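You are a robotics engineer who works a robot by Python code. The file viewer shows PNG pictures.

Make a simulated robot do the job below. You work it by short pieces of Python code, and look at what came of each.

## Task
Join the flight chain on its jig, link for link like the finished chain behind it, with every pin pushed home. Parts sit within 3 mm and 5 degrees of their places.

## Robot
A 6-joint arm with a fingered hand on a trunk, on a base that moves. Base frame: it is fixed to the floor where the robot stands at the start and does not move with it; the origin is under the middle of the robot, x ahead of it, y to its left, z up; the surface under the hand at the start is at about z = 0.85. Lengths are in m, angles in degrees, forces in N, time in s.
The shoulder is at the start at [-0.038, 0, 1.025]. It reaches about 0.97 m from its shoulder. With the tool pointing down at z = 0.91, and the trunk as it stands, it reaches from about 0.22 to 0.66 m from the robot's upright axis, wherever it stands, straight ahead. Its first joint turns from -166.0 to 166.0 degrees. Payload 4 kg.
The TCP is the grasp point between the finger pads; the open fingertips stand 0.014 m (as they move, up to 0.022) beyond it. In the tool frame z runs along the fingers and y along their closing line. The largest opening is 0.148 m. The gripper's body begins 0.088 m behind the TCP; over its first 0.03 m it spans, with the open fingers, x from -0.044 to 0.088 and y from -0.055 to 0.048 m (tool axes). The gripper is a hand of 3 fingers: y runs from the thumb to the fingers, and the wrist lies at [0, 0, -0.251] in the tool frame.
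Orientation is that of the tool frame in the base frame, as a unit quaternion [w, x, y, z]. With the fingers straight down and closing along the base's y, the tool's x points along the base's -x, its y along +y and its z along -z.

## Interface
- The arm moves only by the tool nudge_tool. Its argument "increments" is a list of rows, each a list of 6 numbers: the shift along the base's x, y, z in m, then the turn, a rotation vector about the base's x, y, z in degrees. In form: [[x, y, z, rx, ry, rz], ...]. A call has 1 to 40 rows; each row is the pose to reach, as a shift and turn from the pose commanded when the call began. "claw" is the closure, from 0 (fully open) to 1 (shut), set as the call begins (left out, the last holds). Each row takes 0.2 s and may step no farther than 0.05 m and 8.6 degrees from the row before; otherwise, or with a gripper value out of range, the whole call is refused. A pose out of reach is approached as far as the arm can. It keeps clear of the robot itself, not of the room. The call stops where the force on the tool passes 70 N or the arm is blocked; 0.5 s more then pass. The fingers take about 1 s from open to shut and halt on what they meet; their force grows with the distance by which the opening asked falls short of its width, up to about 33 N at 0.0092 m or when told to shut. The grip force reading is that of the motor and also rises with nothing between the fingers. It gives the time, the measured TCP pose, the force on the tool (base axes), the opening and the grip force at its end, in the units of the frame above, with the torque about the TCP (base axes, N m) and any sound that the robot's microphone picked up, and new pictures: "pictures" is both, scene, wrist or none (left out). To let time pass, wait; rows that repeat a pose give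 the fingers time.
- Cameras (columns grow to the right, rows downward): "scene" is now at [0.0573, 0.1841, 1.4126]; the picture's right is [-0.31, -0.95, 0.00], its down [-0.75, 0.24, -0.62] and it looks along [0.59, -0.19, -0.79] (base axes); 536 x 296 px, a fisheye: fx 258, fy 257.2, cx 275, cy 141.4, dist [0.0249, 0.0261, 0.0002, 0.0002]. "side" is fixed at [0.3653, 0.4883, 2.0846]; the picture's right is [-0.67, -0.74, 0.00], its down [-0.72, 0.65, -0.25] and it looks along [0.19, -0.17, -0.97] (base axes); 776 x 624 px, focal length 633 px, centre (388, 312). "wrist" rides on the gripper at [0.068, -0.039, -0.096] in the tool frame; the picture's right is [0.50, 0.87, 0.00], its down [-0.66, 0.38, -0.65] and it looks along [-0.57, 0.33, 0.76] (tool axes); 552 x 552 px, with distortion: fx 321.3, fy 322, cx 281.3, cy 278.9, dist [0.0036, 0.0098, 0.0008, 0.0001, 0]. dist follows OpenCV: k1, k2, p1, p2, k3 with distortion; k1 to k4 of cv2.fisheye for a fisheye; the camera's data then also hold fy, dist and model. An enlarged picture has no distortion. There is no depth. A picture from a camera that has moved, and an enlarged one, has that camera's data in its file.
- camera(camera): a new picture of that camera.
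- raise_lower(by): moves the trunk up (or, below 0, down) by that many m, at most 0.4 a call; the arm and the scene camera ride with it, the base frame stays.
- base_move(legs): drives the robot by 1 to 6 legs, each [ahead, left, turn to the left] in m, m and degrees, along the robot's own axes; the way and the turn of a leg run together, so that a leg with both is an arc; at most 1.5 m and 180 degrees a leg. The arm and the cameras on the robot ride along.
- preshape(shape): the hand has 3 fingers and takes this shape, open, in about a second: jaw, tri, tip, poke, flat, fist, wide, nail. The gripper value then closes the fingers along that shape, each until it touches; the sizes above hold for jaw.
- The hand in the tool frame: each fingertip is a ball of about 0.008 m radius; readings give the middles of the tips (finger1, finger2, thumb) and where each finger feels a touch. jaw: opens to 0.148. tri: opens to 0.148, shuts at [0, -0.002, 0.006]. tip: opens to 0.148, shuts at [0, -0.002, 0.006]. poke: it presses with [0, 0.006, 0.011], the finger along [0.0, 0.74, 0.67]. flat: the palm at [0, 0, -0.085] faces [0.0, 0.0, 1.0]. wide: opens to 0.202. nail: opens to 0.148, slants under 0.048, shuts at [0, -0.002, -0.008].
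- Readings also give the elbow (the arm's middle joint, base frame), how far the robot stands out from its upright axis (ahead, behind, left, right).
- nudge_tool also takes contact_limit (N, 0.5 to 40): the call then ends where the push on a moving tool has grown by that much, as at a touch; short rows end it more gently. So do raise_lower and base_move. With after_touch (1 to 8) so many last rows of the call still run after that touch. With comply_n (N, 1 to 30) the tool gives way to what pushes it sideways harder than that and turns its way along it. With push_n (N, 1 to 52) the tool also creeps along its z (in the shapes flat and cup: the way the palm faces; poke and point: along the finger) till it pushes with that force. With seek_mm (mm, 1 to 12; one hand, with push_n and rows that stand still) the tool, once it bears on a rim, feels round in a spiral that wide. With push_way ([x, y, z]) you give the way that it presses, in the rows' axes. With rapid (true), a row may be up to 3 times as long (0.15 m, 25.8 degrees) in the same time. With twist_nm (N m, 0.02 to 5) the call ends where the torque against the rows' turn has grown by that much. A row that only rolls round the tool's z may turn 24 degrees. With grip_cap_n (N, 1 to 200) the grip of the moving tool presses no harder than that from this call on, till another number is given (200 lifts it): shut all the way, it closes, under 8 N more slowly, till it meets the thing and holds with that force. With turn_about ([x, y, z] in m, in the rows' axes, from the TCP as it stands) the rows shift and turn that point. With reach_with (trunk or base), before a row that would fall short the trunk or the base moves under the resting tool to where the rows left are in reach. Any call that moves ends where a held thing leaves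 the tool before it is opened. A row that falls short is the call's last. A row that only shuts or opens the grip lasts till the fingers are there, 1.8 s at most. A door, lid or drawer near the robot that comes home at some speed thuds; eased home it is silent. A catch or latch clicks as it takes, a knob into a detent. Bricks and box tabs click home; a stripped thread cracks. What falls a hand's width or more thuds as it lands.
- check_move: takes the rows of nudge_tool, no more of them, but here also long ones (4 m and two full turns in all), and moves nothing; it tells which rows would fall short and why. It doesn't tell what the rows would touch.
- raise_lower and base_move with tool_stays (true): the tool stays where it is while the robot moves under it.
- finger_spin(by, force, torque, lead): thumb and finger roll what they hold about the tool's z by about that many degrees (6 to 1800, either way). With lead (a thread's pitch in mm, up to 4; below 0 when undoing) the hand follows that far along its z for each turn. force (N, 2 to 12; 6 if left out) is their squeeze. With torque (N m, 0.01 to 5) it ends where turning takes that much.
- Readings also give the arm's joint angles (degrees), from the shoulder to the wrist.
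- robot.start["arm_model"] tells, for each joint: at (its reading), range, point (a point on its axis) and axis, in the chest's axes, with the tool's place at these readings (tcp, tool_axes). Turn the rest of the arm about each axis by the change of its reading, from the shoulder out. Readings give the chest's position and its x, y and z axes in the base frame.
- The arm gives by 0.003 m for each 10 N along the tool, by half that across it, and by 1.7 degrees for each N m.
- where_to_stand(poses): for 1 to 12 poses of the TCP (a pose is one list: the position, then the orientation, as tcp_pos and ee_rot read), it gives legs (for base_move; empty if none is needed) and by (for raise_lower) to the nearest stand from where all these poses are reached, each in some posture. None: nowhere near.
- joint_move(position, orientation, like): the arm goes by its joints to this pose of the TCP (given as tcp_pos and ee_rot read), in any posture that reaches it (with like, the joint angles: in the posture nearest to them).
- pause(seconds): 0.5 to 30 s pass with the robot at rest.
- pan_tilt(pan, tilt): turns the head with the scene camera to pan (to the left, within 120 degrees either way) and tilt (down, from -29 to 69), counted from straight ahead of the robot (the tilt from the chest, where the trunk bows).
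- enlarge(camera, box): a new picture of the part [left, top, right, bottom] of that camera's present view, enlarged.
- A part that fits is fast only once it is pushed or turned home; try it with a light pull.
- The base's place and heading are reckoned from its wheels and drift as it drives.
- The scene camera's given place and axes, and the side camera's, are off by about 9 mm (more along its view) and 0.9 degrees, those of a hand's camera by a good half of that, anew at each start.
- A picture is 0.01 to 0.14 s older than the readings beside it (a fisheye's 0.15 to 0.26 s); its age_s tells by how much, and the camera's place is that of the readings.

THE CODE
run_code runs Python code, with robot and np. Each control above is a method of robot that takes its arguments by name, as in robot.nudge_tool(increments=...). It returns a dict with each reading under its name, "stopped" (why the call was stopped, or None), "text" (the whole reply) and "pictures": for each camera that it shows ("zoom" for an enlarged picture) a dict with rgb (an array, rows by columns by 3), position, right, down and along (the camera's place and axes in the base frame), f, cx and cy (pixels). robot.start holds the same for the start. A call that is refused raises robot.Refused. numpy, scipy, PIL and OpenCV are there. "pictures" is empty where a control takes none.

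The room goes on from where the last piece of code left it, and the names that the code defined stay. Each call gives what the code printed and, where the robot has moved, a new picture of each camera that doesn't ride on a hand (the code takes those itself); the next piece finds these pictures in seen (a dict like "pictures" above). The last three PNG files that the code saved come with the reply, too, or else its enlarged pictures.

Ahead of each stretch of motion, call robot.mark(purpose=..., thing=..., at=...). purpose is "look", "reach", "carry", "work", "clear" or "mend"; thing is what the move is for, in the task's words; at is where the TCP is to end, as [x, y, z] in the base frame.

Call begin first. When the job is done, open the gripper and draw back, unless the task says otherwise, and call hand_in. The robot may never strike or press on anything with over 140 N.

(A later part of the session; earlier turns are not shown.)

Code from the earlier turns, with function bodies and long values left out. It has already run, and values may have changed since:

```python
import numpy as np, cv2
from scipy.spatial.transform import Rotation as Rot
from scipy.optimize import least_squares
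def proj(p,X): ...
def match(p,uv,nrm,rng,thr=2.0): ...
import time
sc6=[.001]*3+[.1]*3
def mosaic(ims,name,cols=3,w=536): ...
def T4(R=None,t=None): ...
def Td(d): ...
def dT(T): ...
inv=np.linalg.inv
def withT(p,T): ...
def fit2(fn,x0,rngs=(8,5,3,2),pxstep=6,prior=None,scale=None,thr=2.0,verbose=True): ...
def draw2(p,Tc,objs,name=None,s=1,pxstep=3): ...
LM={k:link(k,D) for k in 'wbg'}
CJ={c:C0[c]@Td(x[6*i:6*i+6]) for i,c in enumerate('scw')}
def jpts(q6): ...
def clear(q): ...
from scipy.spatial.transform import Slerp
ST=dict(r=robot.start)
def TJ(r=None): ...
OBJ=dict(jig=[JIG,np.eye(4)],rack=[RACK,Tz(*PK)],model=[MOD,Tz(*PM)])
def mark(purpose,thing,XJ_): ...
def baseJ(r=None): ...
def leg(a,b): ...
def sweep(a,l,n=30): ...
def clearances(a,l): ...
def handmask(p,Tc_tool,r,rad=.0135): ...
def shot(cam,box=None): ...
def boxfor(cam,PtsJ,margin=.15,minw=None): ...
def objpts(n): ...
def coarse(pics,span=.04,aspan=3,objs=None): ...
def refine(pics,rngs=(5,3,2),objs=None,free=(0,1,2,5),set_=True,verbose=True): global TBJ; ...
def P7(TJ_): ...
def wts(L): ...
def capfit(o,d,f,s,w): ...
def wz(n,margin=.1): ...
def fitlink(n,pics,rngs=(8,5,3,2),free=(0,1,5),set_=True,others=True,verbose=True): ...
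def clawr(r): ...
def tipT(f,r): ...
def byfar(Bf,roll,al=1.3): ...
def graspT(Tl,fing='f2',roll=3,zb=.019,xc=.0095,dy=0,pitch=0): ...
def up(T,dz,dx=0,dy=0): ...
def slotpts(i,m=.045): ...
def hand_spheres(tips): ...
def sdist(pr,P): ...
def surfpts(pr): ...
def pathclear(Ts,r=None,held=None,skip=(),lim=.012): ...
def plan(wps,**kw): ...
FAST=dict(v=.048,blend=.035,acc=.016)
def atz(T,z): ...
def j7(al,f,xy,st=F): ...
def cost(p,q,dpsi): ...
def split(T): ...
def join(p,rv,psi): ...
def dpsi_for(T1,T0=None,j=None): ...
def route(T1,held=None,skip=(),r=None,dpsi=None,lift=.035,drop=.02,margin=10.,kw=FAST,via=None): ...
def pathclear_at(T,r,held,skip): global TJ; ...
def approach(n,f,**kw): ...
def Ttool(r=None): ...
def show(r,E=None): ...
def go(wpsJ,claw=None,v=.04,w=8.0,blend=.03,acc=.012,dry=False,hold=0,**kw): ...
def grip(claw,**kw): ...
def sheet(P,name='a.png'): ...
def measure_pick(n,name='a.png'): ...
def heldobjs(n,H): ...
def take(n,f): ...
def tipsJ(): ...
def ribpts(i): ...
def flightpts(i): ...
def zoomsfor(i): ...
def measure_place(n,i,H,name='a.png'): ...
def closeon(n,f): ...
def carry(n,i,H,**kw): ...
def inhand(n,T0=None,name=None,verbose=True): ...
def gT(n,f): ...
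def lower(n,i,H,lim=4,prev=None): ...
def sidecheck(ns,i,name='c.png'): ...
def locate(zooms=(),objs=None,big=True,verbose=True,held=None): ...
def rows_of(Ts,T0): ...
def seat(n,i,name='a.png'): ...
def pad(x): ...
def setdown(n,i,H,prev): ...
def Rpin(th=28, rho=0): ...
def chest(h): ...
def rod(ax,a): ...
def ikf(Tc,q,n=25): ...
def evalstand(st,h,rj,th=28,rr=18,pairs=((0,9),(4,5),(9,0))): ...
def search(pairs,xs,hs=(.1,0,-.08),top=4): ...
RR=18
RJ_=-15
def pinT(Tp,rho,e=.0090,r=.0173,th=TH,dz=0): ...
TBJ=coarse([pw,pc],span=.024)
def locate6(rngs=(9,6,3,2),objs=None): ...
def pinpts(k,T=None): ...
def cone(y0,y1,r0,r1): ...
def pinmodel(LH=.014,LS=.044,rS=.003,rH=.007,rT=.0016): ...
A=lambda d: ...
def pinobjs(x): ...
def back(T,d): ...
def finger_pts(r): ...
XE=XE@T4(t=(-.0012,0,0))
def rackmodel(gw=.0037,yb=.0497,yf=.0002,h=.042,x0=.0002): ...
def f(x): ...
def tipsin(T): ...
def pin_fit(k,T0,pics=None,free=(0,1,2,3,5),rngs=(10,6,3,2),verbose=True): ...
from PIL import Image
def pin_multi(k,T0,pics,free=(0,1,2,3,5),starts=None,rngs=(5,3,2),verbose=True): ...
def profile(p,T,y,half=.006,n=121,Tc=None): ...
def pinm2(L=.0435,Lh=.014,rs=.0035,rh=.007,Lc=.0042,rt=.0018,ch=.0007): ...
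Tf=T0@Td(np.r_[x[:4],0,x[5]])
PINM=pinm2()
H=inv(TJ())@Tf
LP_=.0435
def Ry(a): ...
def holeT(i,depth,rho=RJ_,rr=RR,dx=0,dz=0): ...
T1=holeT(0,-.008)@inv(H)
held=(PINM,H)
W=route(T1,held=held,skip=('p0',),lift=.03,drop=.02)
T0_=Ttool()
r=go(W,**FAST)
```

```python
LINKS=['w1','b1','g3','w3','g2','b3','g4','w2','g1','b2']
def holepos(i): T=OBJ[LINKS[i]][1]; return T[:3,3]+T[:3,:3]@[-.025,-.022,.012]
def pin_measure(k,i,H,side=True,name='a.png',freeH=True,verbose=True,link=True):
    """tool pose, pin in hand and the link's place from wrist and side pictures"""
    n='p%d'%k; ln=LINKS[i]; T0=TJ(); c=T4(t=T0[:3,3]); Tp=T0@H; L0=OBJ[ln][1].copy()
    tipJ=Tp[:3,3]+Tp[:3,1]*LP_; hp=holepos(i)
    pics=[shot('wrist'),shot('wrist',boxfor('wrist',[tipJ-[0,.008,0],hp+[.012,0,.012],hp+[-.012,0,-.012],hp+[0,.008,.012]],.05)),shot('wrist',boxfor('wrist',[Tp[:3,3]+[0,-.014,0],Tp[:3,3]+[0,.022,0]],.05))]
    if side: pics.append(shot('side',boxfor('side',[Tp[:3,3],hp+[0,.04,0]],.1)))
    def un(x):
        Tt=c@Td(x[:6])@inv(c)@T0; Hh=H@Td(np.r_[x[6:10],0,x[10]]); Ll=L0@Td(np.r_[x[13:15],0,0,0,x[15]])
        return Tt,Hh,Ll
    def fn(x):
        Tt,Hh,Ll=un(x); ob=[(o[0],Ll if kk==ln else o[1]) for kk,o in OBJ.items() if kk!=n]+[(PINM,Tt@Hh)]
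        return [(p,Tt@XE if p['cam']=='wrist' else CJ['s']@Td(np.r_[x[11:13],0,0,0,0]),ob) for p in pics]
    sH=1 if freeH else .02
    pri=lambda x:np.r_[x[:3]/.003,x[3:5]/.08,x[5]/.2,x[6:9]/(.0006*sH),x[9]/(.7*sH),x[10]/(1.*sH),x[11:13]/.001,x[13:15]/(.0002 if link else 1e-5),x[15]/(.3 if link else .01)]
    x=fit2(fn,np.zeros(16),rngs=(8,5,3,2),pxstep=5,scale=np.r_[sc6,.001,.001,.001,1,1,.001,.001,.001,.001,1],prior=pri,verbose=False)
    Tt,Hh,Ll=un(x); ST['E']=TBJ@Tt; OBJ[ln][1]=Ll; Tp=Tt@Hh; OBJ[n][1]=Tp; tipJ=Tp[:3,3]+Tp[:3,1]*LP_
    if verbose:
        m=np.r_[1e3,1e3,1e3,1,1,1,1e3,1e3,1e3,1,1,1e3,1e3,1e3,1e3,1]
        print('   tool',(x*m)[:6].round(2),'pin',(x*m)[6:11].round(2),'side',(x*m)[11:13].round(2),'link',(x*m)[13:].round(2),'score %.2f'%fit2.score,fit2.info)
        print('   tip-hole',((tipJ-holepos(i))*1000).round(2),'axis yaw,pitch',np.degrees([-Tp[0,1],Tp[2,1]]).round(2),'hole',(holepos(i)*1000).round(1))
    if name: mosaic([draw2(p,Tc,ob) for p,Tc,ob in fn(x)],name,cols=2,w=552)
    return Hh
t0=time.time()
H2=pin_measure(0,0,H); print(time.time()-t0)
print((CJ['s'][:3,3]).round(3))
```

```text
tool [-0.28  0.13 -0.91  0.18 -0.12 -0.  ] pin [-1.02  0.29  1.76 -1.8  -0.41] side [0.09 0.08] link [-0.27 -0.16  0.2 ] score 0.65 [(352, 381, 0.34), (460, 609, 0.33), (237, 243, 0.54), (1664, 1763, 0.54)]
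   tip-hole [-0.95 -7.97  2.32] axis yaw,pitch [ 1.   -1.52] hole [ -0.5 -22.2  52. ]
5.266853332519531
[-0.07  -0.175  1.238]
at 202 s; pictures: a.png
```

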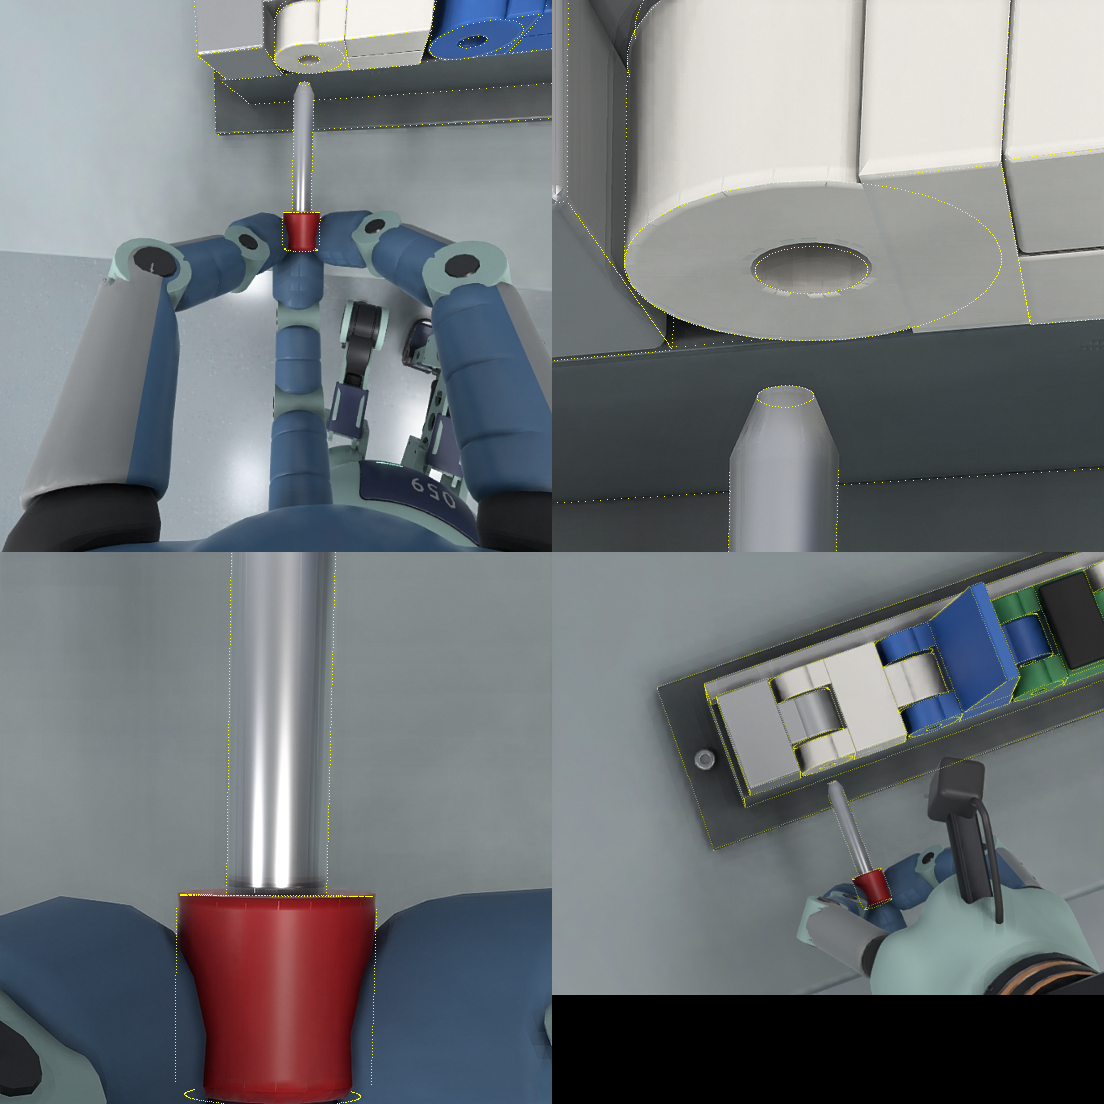

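```python
H3=pin_measure(0,0,H,freeH=False)
Tp=OBJ['p0'][1]
pc=shot('scene',boxfor('scene',[Tp[:3,3],holepos(0)+[0,.02,0]],.1,minw=49))
draw2(pc,inv(TBJ)@pc['Tb'],list(OBJ.values()),'b.png',2)
print((inv(TBJ)@pc['Tb'])[:3,3])
```

```text
tool [ 0.13 -0.16  0.01 -0.   -0.04  0.1 ] pin [-0.01  0.   -0.   -0.    0.01] side [0.1  0.11] link [-0.04 -0.1   0.13] score 0.57 [(346, 373, 0.49), (443, 603, 0.33), (45, 222, 0.7), (1663, 1780, 0.57)]
   tip-hole [-0.57 -8.24  1.61] axis yaw,pitch [0.48 0.22] hole [ -0.5 -22.4  52. ]
[-0.0656 -0.3655  0.4821]
at 202 s; pictures: a.png, b.png
```

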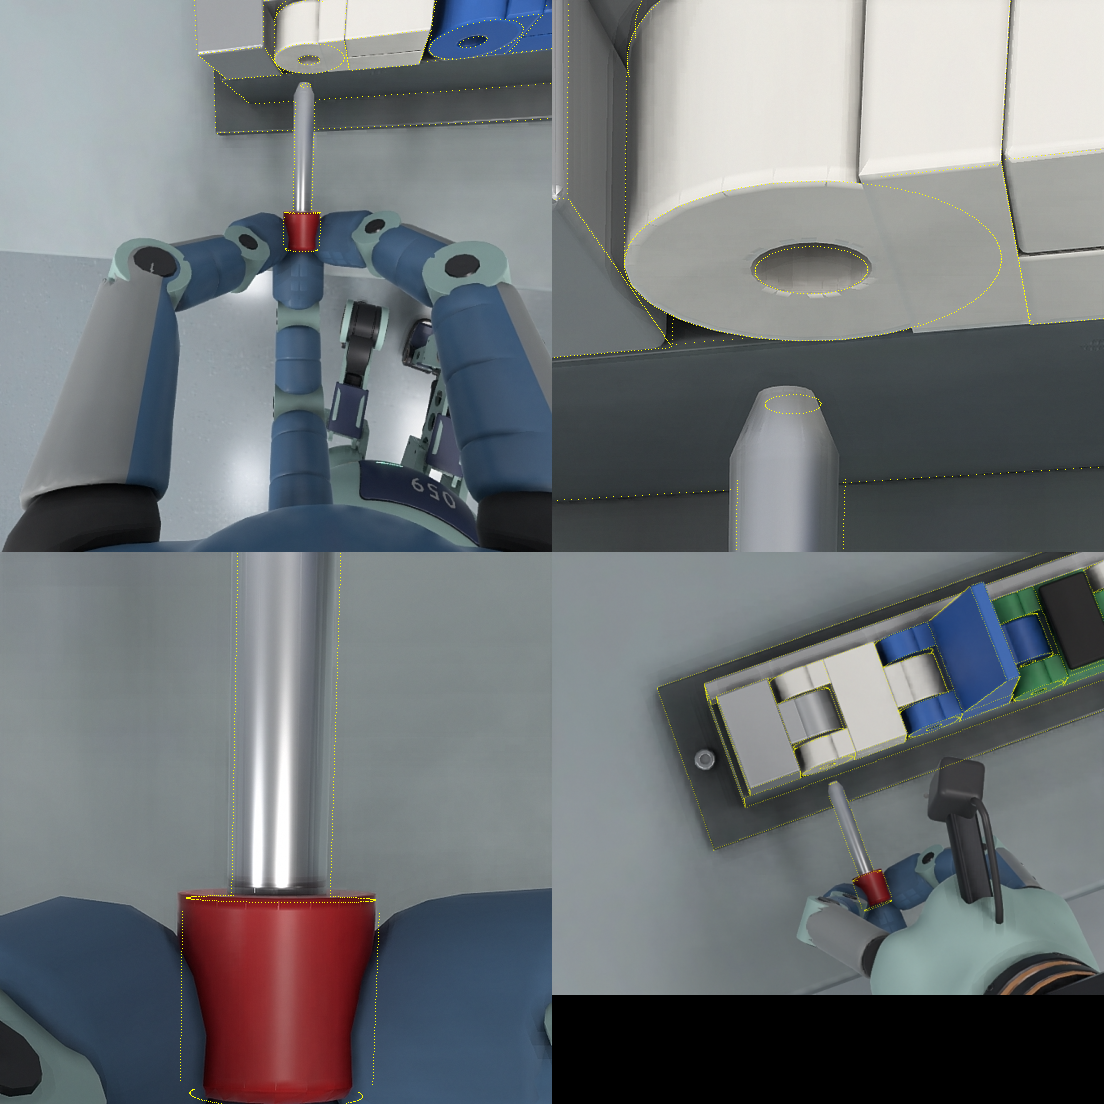

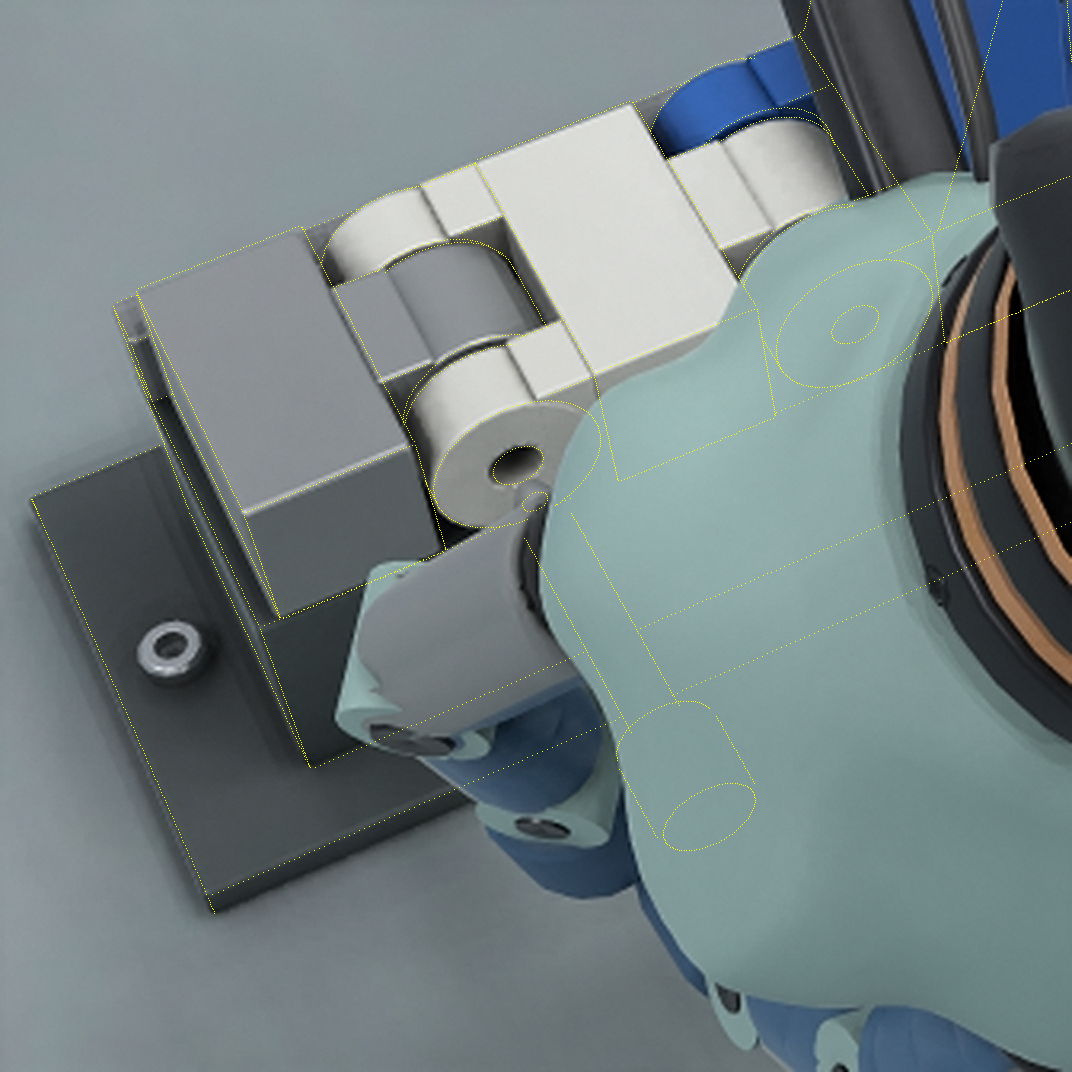

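```python
Tc=inv(TBJ)@pc['Tb']
# local correction of the scene camera on the links
dd=fit2(lambda d:[(pc,Tc@Td(np.r_[d,0,0,0,0]),[(o[0],o[1],not k.startswith('p')) for k,o in OBJ.items()])],np.zeros(2),rngs=(4,2),scale=[.001,.001],pxstep=4); print(dd*1000)
Tc=Tc@Td(np.r_[dd,0,0,0,0])
ims=[]
for Hh in (None,H,H2):
    im=draw2(pc,Tc,[(PINM,TJ()@Hh),OBJ['w1']] if Hh is not None else [OBJ['b2']],s=8)
    ims.append(im[8*215:8*275,8*235:8*295])
Image.fromarray(np.hstack(ims)).save('a.png')
```

```text
fit [(676, 710, 0.45)] score 0.74
[ 0.3325 -0.3091]
at 202 s; pictures: a.png
```

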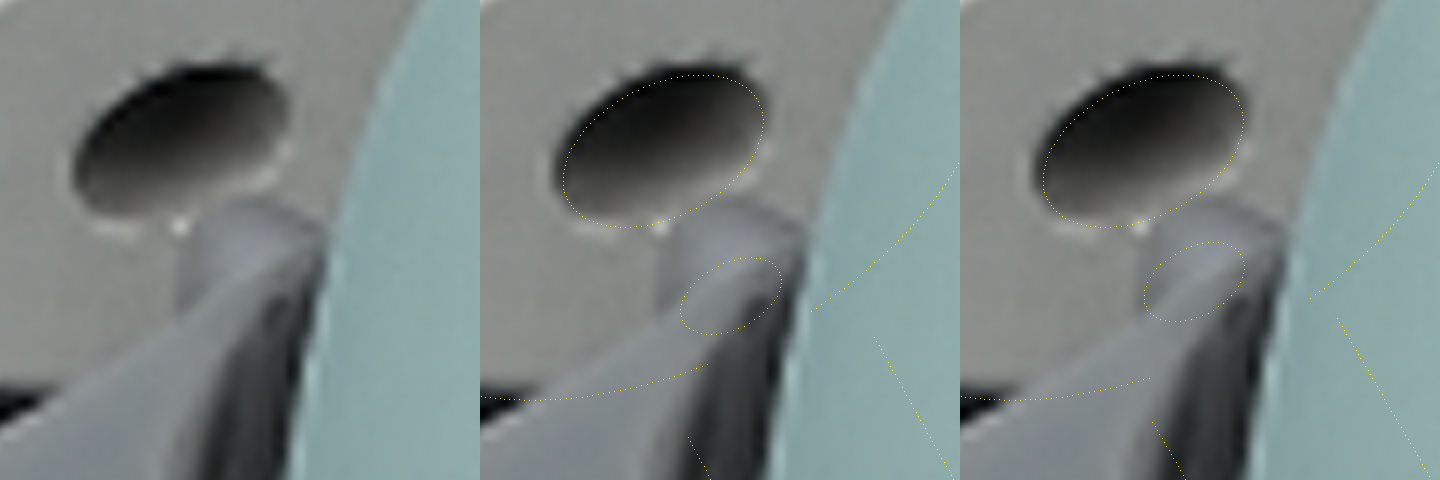

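```python
Tp=TJ()@H2; tipJ=Tp[:3,3]+Tp[:3,1]*LP_; cw=(TJ()@XE)[:3,3]; u=(cw-tipJ)/np.linalg.norm(cw-tipJ); print(u)
ps=shot('side',boxfor('side',[tipJ+[0,-.01,0]],minw=105))
ds=fit2(lambda d:[(ps,CJ['s']@Td(np.r_[d,0,0,0,0]),[(o[0],o[1],not k.startswith('p')) for k,o in OBJ.items()])],np.zeros(2),rngs=(4,2),scale=[.001,.001],pxstep=4); print(ds*1000)
Tsd=CJ['s']@Td(np.r_[ds,0,0,0,0])
h0=proj(withT(pc,Tc),holepos(0)[None])[0]
for a in (-2,0,2,4): print(a,((proj(withT(pc,Tc),(tipJ+u*a/1000)[None])[0]-h0)*8).round(0),proj(withT(ps,Tsd),(tipJ+u*a/1000)[None])[0].round(1))
c0=proj(withT(ps,Tsd),(tipJ-[0,.018,0])[None])[0].astype(int)
ims=[]
for Hh in (None,H2):
    im=draw2(ps,Tsd,[(PINM,TJ()@Hh),OBJ['w1']] if Hh is not None else [OBJ['b2']],s=4)
    ims.append(im[4*(c0[1]-130):4*(c0[1]+130),4*(c0[0]-80):4*(c0[0]+80)])
Image.fromarray(np.hstack(ims)).save('a.png'); print(c0)
```

```text
[ 0.2004 -0.301   0.9323]
fit [(1906, 2021, 0.57)] score 0.63
[0.0838 0.0937]
-2 [ 43. 158.] [382.  288.3]
0 [ 52. 133.] [383.9 288.9]
2 [ 61. 107.] [385.8 289.4]
4 [71. 81.] [387.7 290. ]
[403 342]
at 202 s; pictures: a.png
```

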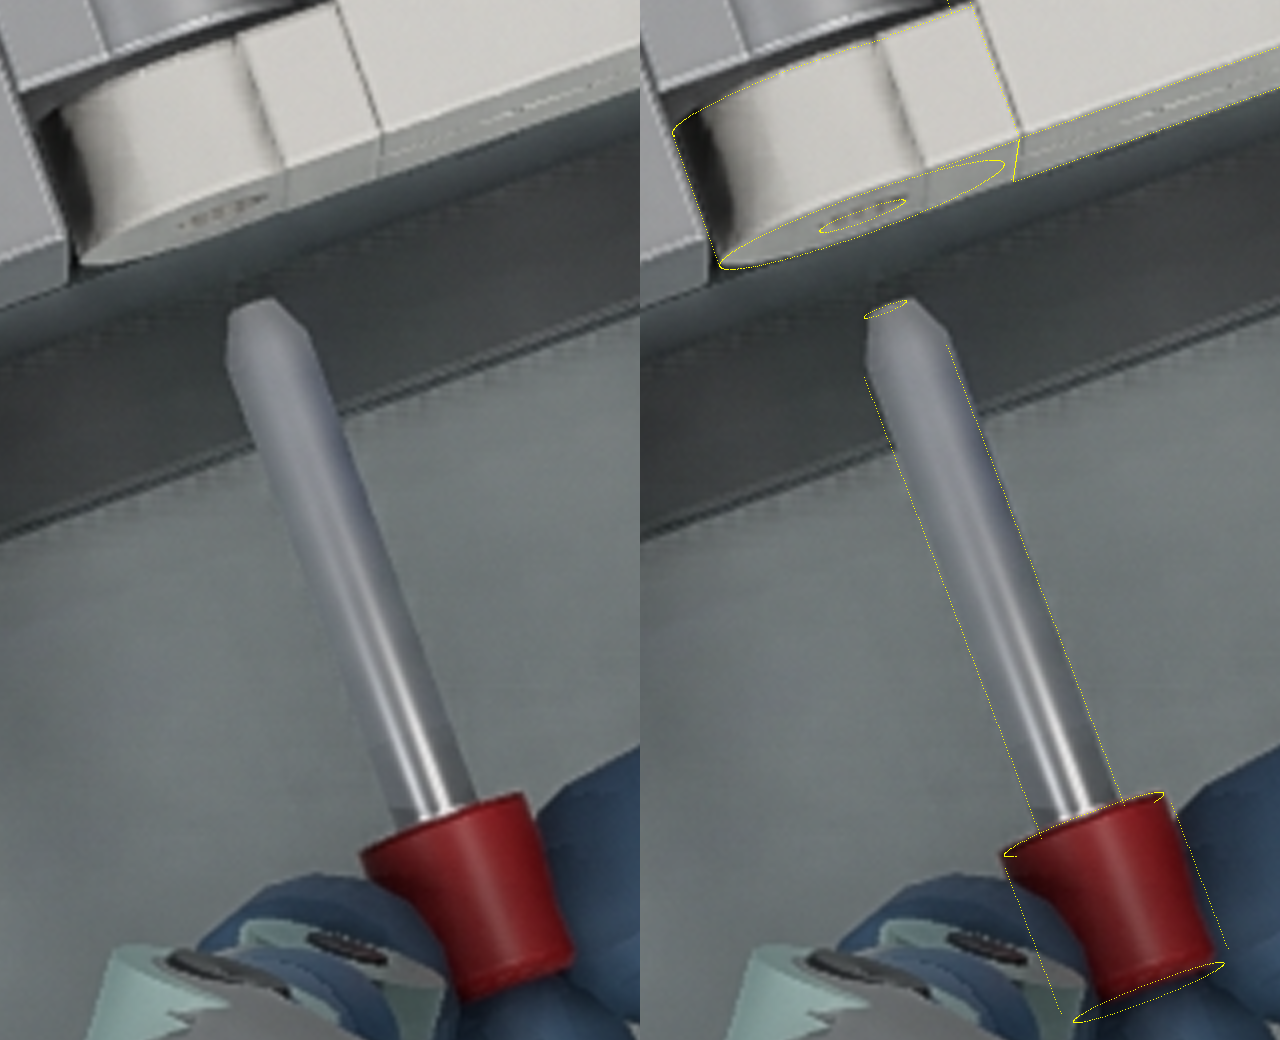

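```python
DIM=dict(L=.0435,Lc=.0042,rt=.0018,rs=.0035,rh=.007,Lh=.014)
def pin_sil(Tp,o,D=DIM):
    """silhouette points (pin frame) and outward directions"""
    ol=inv(Tp)[:3,:3]@o+inv(Tp)[:3,3]; rho=np.hypot(ol[0],ol[2]); phi=np.arctan2(ol[2],ol[0]); P=[];Tn=[];Nn=[];K=[]
    for kind,(y0,r0,y1,r1,n) in enumerate([(D['L']-D['Lc'],D['rs'],D['L'],D['rt'],12),(.0,D['rs'],D['L']-D['Lc'],D['rs'],50),(-.0026,D['rh'],-.0004,D['rh'],8)]):
        s=(r1-r0)/(y1-y0); a=np.arccos((r0-s*(y0-ol[1]))/rho)
        for sg in(1,-1):
            th=phi+sg*a; e=np.array([np.cos(th),0,np.sin(th)])
            for f in np.linspace(.14,.86,n) if kind!=1 else np.linspace(.02,.97,n):
                P.append(e*(r0+(r1-r0)*f)+[0,y0+(y1-y0)*f,0]); Tn.append(e*s+[0,1,0]); Nn.append(e); K.append(kind)
    for kind,y,r,angs,fw in [(3,D['L'],D['rt']-.0001,np.linspace(-40,40,8),1),(4,0,D['rh']-.0003,np.r_[np.linspace(-62,-38,6),np.linspace(38,62,6)],1),(5,-D['Lh'],D['rh']-.0007,np.linspace(-35,35,10),-1)]:
        base=phi if (ol[1]<y)==(fw>0) else phi+np.pi
        if kind==5: base=phi
        for a in np.radians(angs):
            th=base+a; P.append([r*np.cos(th),y,r*np.sin(th)]); Tn.append([-np.sin(th),0,np.cos(th)]); Nn.append([0,fw,0]); K.append(kind)
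    return np.array(P),np.array(Tn),np.array(Nn,float),np.array(K)
def pin_tri(Tp0,views,rngs=(10,6,3,2),sdp=(.003,.003,.003,3,3),bias=.6,dims=(),D0=None,kinds=None,thr=1.5):
    """views: (pic,Tcam). returns pin pose"""
    D0=dict(D0 or DIM); nv=len(views); x=np.zeros(5+nv+len(dims)); sc=np.r_[.001,.001,.001,1,1,np.ones(nv),np.ones(len(dims))*.001]
    def un(x):
        D=dict(D0)
        for k_,v in zip(dims,x[5+nv:]): D[k_]+=v
        return Tp0@Td(np.r_[x[:4],0,x[4]]),D
    def pts(x,j):
        Tp,D=un(x); p,Tc=views[j]; q=withT(p,Tc); P,Tn,Nn,K=pin_sil(Tp,Tc[:3,3],D); W_=P@Tp[:3,:3].T+Tp[:3,3]
        uv=proj(q,W_); t=proj(q,W_+Tn@Tp[:3,:3].T*1e-4)-uv; t/=np.linalg.norm(t,axis=1)[:,None]; n=np.c_[-t[:,1],t[:,0]]
        n*=np.sign(((proj(q,W_+Nn@Tp[:3,:3].T*1e-4)-uv)*n).sum(1))[:,None]
        return uv+n*x[5+j],n,K,W_
    for rng in rngs:
        M=[]
        for j,(p,Tc) in enumerate(views):
            uv,n,K,W_=pts(x,j); h,w=p['rgb'].shape[:2]; ok=(uv[:,0]>rng+2)&(uv[:,0]<w-rng-3)&(uv[:,1]>rng+2)&(uv[:,1]<h-rng-3)
            if 'kinds' in p: ok&=np.isin(K,p['kinds'])
            if 'use' in p: ok&=p['use'](W_,uv,K)
            idx=np.where(ok)[0]
            if len(idx)==0: M.append((idx,None,None,None,0)); continue
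            rg=max(2,int(round(rng*p.get('rs',1))))
            off,g,mag=match(withT(p,Tc),uv[idx],n[idx],rg,thr); i2=idx[g]
            M.append((i2,uv[i2]+n[i2]*off[g,None],n[i2],np.minimum(1,mag[g]/6)**.5*np.where(K[i2]==1,.5,1),len(idx)))
        def res(y,split=False):
            xx=y*sc; R=[((pts(xx,j)[0][m[0]]-m[1])*m[2]).sum(1)*m[3] if len(m[0]) else np.zeros(0) for j,m in enumerate(M)]
            if split: return R
            r=np.concatenate(R); c=max(.6,rng/4); r=np.sign(r)*c*np.sqrt(np.log1p((r/c)**2))
            return np.r_[r,xx[:5]/np.array(sdp)*.5,xx[5:5+nv]/bias,xx[5+nv:]/.002]
        s=least_squares(lambda d:res(x/sc+d),np.zeros(len(x)),max_nfev=20); x=x+s.x*sc
    R=res(x/sc,True); pin_tri.info=[(len(r),m[4],round(float(np.median(np.abs(r))),2) if len(r) else None) for r,m in zip(R,M)]
    pin_tri.score=sum(int((np.abs(r)<.7).sum()) for r in R)/max(1,sum(m[4] for m in M))
    pin_tri.x=x/sc; pin_tri.sd=np.sqrt(np.diag(np.linalg.inv(s.jac.T@s.jac)))*.5
    ims=[]
    for j,(p,Tc) in enumerate(views):
        uv,n,K,W_=pts(x,j); h,w=p['rgb'].shape[:2]; ins=(uv[:,0]>0)&(uv[:,0]<w)&(uv[:,1]>0)&(uv[:,1]<h)
        lo=uv[ins].min(0);hi=uv[ins].max(0); c=(lo+hi)/2; S_=min(max((hi-lo).max()*1.3,120),min(h,w)); o_=np.clip(c-S_/2,0,[w-S_,h-S_]).astype(int); S_=int(S_)
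        im=cv2.resize(np.ascontiguousarray(p['rgb'][o_[1]:o_[1]+S_,o_[0]:o_[0]+S_]),(552,552),interpolation=cv2.INTER_CUBIC)
        for ii,(a,b) in enumerate((uv-o_+.5)*552/S_-.5):
            if 0<=a<551 and 0<=b<551: cv2.circle(im,(int(round(a)),int(round(b))),1 if ii in M[j][0] else 0,(255,255,0) if ii in M[j][0] else (0,255,255),-1)
        ims.append(im)
    pin_tri.ims=ims; pin_tri.D=un(x)[1]
    return un(x)[0]
Tp=TJ()@H2; tipJ=Tp[:3,3]+Tp[:3,1]*LP_
w1_=shot('wrist',boxfor('wrist',[tipJ-[0,.008,0]],minw=92)); w2_=shot('wrist',boxfor('wrist',[Tp[:3,3]+[0,-.001,0]],minw=92))
ps['rs']=.5; ps['kinds']=(0,1,2,3,4)
V=[(w1_,TJ()@XE),(w2_,TJ()@XE),(ps,Tsd)]
Ta=pin_tri(Tp@Td([0,0,0,2,0,0]),V,dims=('L','Lc','rt','rs','rh','Lh'),bias=.15)
print(pin_tri.info,pin_tri.score,pin_tri.x.round(2),pin_tri.sd.round(2),{k:round(v*1000,2) for k,v in pin_tri.D.items()})
print('tip-hole',((Ta[:3,3]+Ta[:3,1]*pin_tri.D['L']-holepos(0))*1000).round(2),'head',(Ta[:3,3]*1000).round(2),np.degrees([-Ta[0,1],Ta[2,1]]).round(2))
Image.fromarray(np.hstack(pin_tri.ims)).save('a.png')
```

```text
[(79, 80, 0.12), (78, 78, 0.13), (143, 160, 0.28)] 0.7955974842767296 [-0.07 -0.13  0.17 -0.79  0.42 -0.01 -0.01  0.07 -0.17 -0.62 -0.01 -0.02 -0.1  -0.39] [0.05 0.02 0.12 0.22 0.09 0.07 0.07 0.06 0.04 0.04 0.02 0.01 0.01 0.03] {'L': np.float64(43.33), 'Lc': np.float64(3.58), 'rt': np.float64(1.79), 'rs': np.float64(3.48), 'rh': np.float64(6.9), 'Lh': np.float64(13.61)}
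tip-hole [-0.66 -8.26  3.45] head [ -0.59 -73.98  55.66] [ 0.79 -0.27]
at 202 s; pictures: a.png
```

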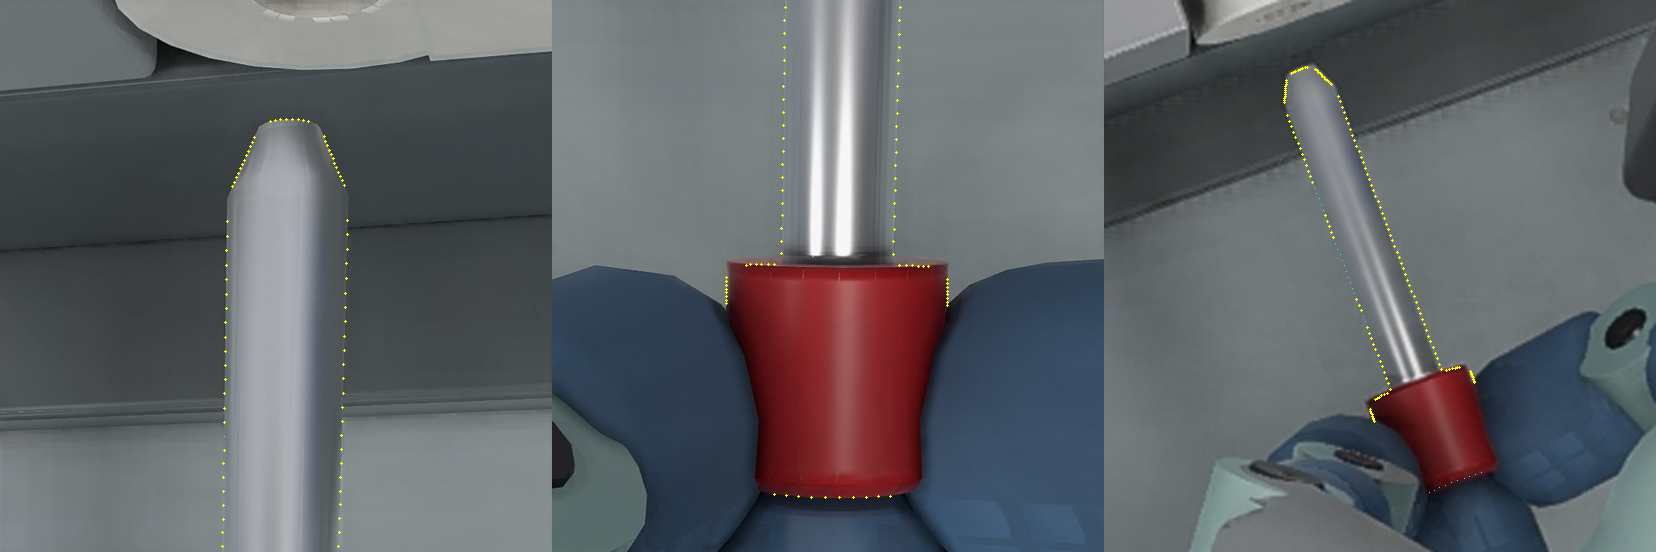

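```python
DIM=dict(L=.0432,Lc=.0036,rt=.0018,rs=.00348,rh=.0069,Lh=.0138); LP_=DIM['L']
PINM=pinm2(L=LP_,Lh=.0138,rs=.00348,rh=.0069,Lc=.0036)
for k in range(10): OBJ['p%d'%k][0]=PINM
Ta2=T4(t=np.array(u)*.00025)@Ta@Td([0,.0001,0,.2,0,0])
H=inv(TJ())@Ta2; OBJ['p0'][1]=Ta2; print(tipsin(Ta2))
def aimT(i,depth,H,dx=0,dz=0):
    """tool pose with the held pin on the hole's axis"""
    Tp=TJ()@H; a=Tp[:3,1]; v=np.cross(a,[0,1,0]); R=Rot.from_rotvec(v).as_matrix()@Tp[:3,:3]; hp=holepos(i)
    return T4(R,np.array([hp[0]+dx,hp[1]-LP_+depth,hp[2]+dz]))@inv(H)
def rowsgo(Ts,**kw):
    T0=Ttool(); Tb=[TBJ@T for T in Ts]; rows=rows_of(Tb,T0)
    c=robot.check_move(increments=rows)['text'].split('\n')[0]; assert c.startswith('every row'),c
    return show(robot.nudge_tool(increments=rows,**kw),Tb[-1])
def blendT(A,B_,f): return T4(Slerp([0,1],Rot.from_matrix([A[:3,:3],B_[:3,:3]]))(f).as_matrix(),A[:3,3]+(B_[:3,3]-A[:3,3])*f)
def insert_rows(i,H,d1,step=.0025,dal=-.002,**kw):
    Tp=TJ()@H; d0=(Tp[:3,3]+Tp[:3,1]*LP_-holepos(i))[1]; Ts=[]; A=TJ()
    n=max(1,int(np.ceil((d1-d0)/step)))
    for d in np.linspace(d0,d1,n+1)[1:]:
        B_=aimT(i,d,H,**kw); f=1 if d0>=dal else min(1,(d-d0)/(dal-d0)); f=np.sin(f*np.pi/2)
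        Ts.append(blendT(T4(t=(0,d-d0,0))@A,B_,f))
    return Ts
Ts=insert_rows(0,H,.007,step=.002,dx=.0002)
for T in Ts: print(((T@H)[:3,3]*1000).round(1))
mark('work','pin 1 into the anchor joint',aimT(0,LP_,H)[:3,3])
r=rowsgo(Ts,contact_limit=4)
print(r['text'][:400])
OBJ['p0'][1]=TJ()@H
sheet([shot('wrist'),shot('wrist',boxfor('wrist',[holepos(0)+[-.015,-.015,0],holepos(0)+[.015,.012,.012]],.2))])
```

```text
[[12.5, -10.6, 1.4], [0.3, -19.3, -3.6], [-9.9, -11.9, -5.6]]
[ -0.4 -72.   54.1]
[ -0.4 -70.1  52.7]
[ -0.3 -68.2  52. ]
[ -0.3 -66.3  52. ]
[ -0.3 -64.4  52. ]
[ -0.3 -62.4  52. ]
[ -0.3 -60.5  52. ]
[ -0.3 -58.6  52. ]
t 204.3 stop:  | read [ -1.3 -76.4  51.7] F_J [ 0.8 -0.2  0.2] w 0.0101 gf 14.4 r [14.8  1.1 11.7] q [-21, -13, 0, 133, 13, 19, 122] {}
t: 204.3
tcp_pos: [0.4472, 0.3828, 0.9015]
ee_rot: [-0.142, 0.854, -0.447, 0.225]
ft_force: [-0.5, -0.7, 0.2]
moment: [-0.02, -0.02, 0.0]
grip_width: 0.0101
grasp_force: 14.4
shape: jaw
fingertips: [[0.0123, 0.0082, 0.0052], [-0.0007, 0.0009, 0.003], [-0.0002, -0.0117, 0.0044]]
touch: [[0.0094, 0.0028, 0.0054], [0.0038, -0.0017, 0.0048], [0.0021, -0.0082, 0.0051]]
joint angles: [-20.9, -13.3, 0.0,
at 204 s; pictures: scene, side, a.png
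```

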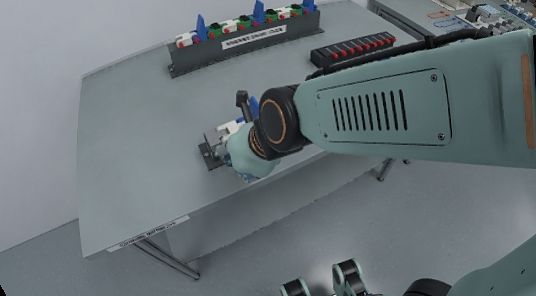

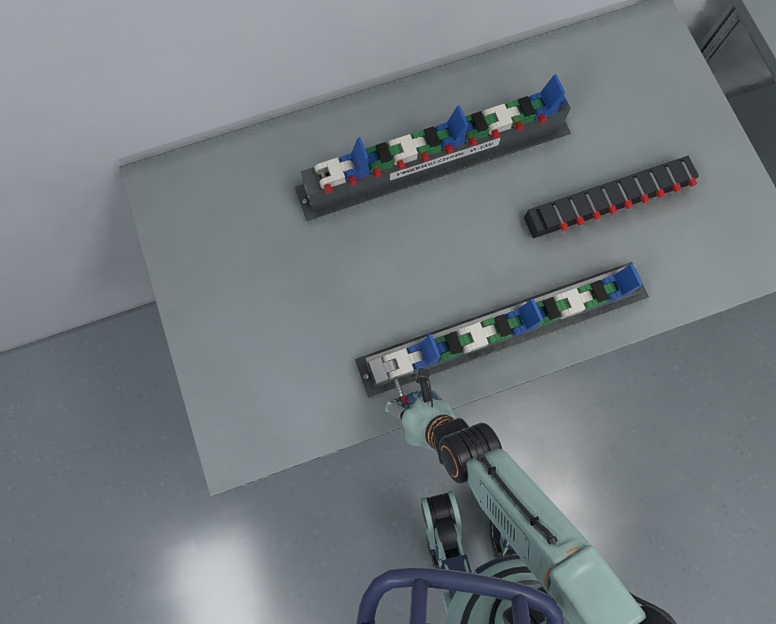

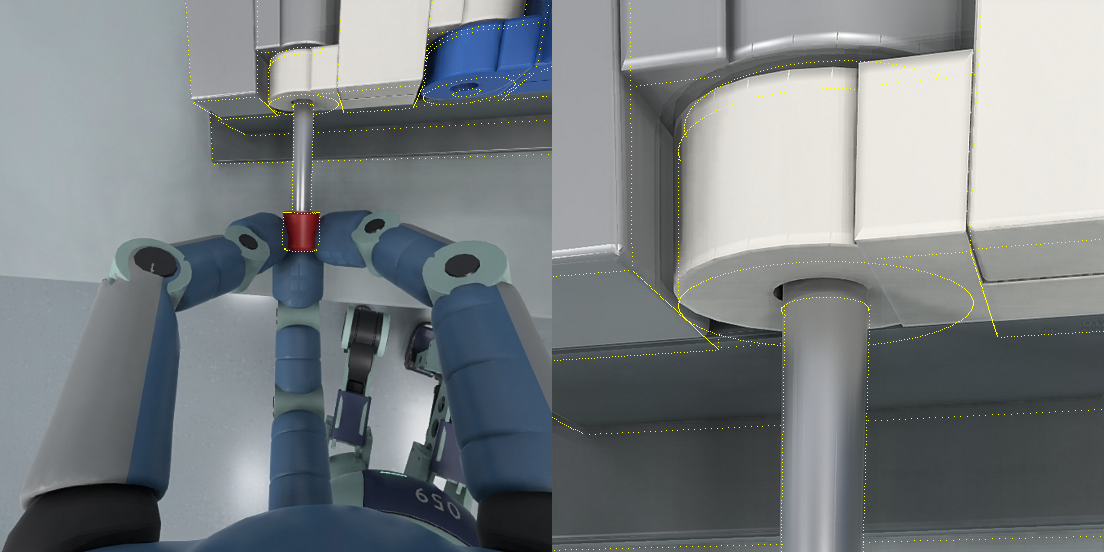

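```python
P=locate([np.array([holepos(0)+[-.03,-.015,0],holepos(0)+[.03,.012,.012]])],held=('p0',H))
Tp=TJ()@H; print('tip-hole',((Tp[:3,3]+Tp[:3,1]*LP_-holepos(0))*1000).round(2))
Ts=insert_rows(0,H,LP_-.004,step=.003,dx=.0002)
r=rowsgo(Ts,contact_limit=5)
print(r['text'][:300])
OBJ['p0'][1]=TJ()@H
sheet([shot('wrist'),shot('wrist',boxfor('wrist',[holepos(0)+[-.02,-.02,0],holepos(0)+[.02,.03,.012]],.2))])
```

```text
starts [(0.683, [0.2, -1.2, -0.0]), (0.68, [0.0, -1.3, 0.2]), (0.568, [0.8, -1.5, 0.9]), (0.469, [-2.6, -0.5, -2.1]), (0.27, [0.6, 2.2, 0.1]), (0.266, [0.4, -0.2, 0.7])]
   located: shift [ 0.06 -1.21 -0.05] score 0.59 [(366, 398, 0.49), (465, 560, 0.42)]
tip-hole [ 0.6   5.79 -0.04]
t 206.2 stop: stopped in row 7: the force on the tool changed by as much as was asked; the commanded pos | read [ -1.5 -64.4  52.5] F_J [-0.1 -0.3  0.5] w 0.0104 gf 13.9 r [14.8  1.1 11.7] q [-20, -12, 0, 131, 15, 20, 119] {}
t: 206.2
tcp_pos: [0.4585, 0.3787, 0.9023]
ee_rot: [-0.145, 0.856, -0.442, 0.225]
ft_force: [-0.2, 0.2, 0.5]
moment: [0.02, 0.02, 0.0]
grip_width: 0.0104
grasp_force: 13.9
shape: jaw
fingertips: [[0.0124, 0.008, 0.0045], [-0.0007, 0.0009, 0.003], [-0.0002, -0.0117, 0.0044]]
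touch: [[0.0088, 0.0027,
at 206 s; pictures: scene, side, a.png
```

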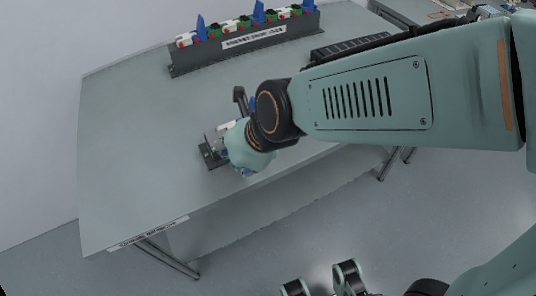

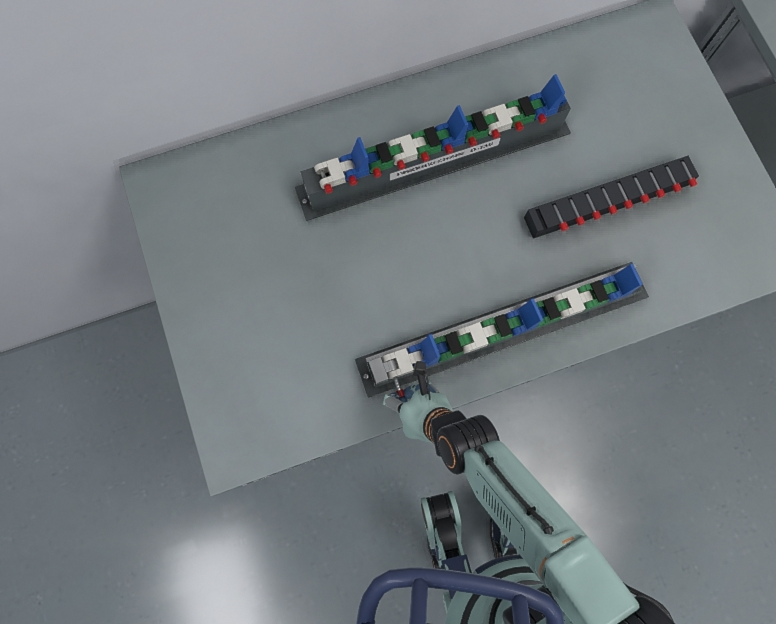

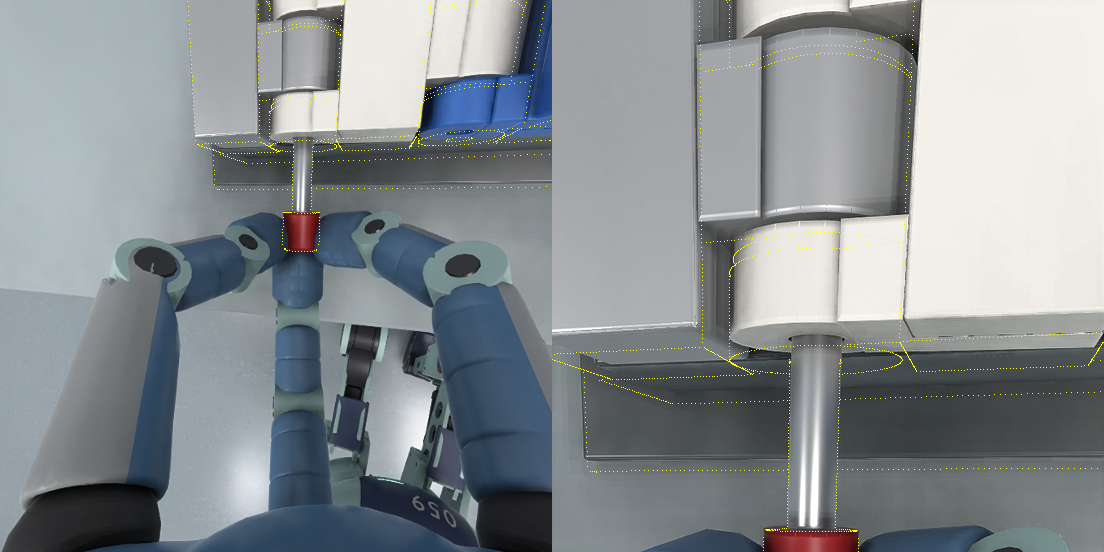

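```python
print(r['stopped'])
P=locate([np.array([holepos(0)+[-.03,-.015,0],holepos(0)+[.03,.03,.012]])],held=('p0',H))
Tp=TJ()@H; OBJ['p0'][1]=Tp; print('tip-hole',((Tp[:3,3]+Tp[:3,1]*LP_-holepos(0))*1000).round(2),np.degrees([-Tp[0,1],Tp[2,1]]).round(2))
fitlink('w1',P,rngs=(5,3,2))
sheet(P)
sidecheck(['w1'],0,'b.png') if False else None
ps=shot('side',boxfor('side',[Tp[:3,3],holepos(0)+[0,.04,0]],.1)); draw2(ps,Tsd,list(OBJ.values()),'b.png',1)
```

```text
stopped in row 7: the force on the tool changed by as much as was asked; the commanded pose now lies on the row's line, as far along as the tool got
   starts [(0.54, [-0.1, -2.1, -1.2]), (0.418, [-0.3, -1.5, -0.4]), (0.418, [-0.3, -1.5, -0.4]), (0.293, [-0.1, 2.4, -0.7]), (0.276, [2.4, -1.8, 2.7]), (0.254, [-3.9, -1.4, 2.8])]
   located: shift [-0.6  -1.91 -2.83] score 0.46 [(436, 485, 0.7), (542, 708, 0.64)]
tip-hole [-0.4  18.16 -1.43] [-0.1   0.17]
fit [(170, 186, 0.71), (316, 387, 0.38)] score 0.58
w1 moved by [ 0.27 -0.1  -0.82] -> [24.8 -0.6 40. ] [ 0.    0.   -0.97]
at 206 s; pictures: a.png, b.png
```

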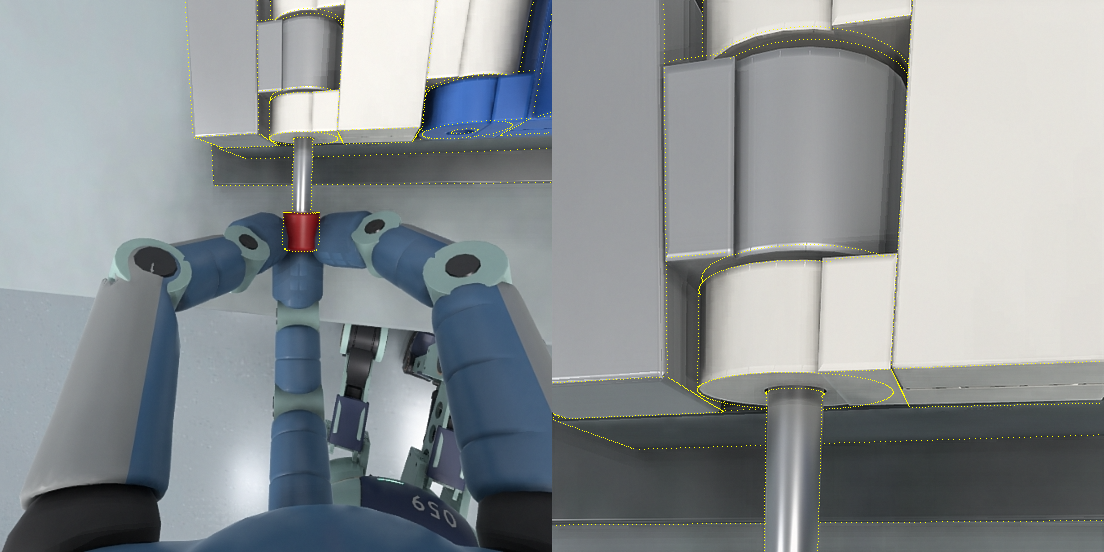

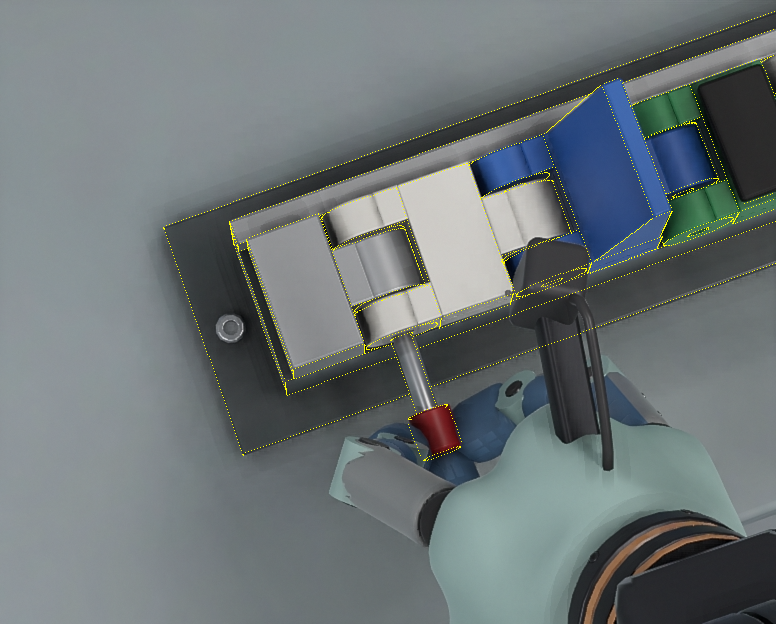

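```python
def slide(dy,step=.002,dx=0,dz=0,hold=0,**kw):
    A=TJ(); n=max(1,int(np.ceil(abs(dy)/step-1e-6))); Ts=[T4(t=np.array([dx,dy,dz])*(j+1)/n)@A for j in range(n)]
    return rowsgo(Ts+[Ts[-1]]*hold,**kw)
r=slide(.006,step=.0015,hold=2,contact_limit=15)
print(r['text'][:420])
OBJ['p0'][1]=TJ()@H
sheet([shot('wrist'),shot('wrist',boxfor('wrist',[holepos(0)+[-.02,-.035,0],holepos(0)+[.02,.02,.012]],.2))])
```

```text
t 207.5 stop:  | read [ -1.6 -60.6  52.9] F_J [ 0.2 -5.3  0.4] w 0.0101 gf 13.7 r [13.3  2.4 11.7] q [-20, -11, 0, 130, 15, 20, 119] {}
t: 207.5
tcp_pos: [0.4621, 0.3774, 0.9027]
ee_rot: [-0.144, 0.856, -0.443, 0.224]
ft_force: [-4.1, 0.6, 0.7]
mean force: [-4.98, 1.72, 0.43]
moment: [-0.04, 0.02, 0.03]
grip_width: 0.0101
grasp_force: 13.7
shape: jaw
fingertips: [[0.0109, 0.0076, 0.0042], [-0.0017, 0.0017, 0.0033], [-0.0002, -0.0117, 0.0044]]
touch: [[0.0087, 0.0036, 0.0039], [0.0037, -0.0007, 0.0058], [0.0016, -0.0082, 0.0052]]
joint angles: [-20.0,
at 208 s; pictures: scene, side, a.png
```

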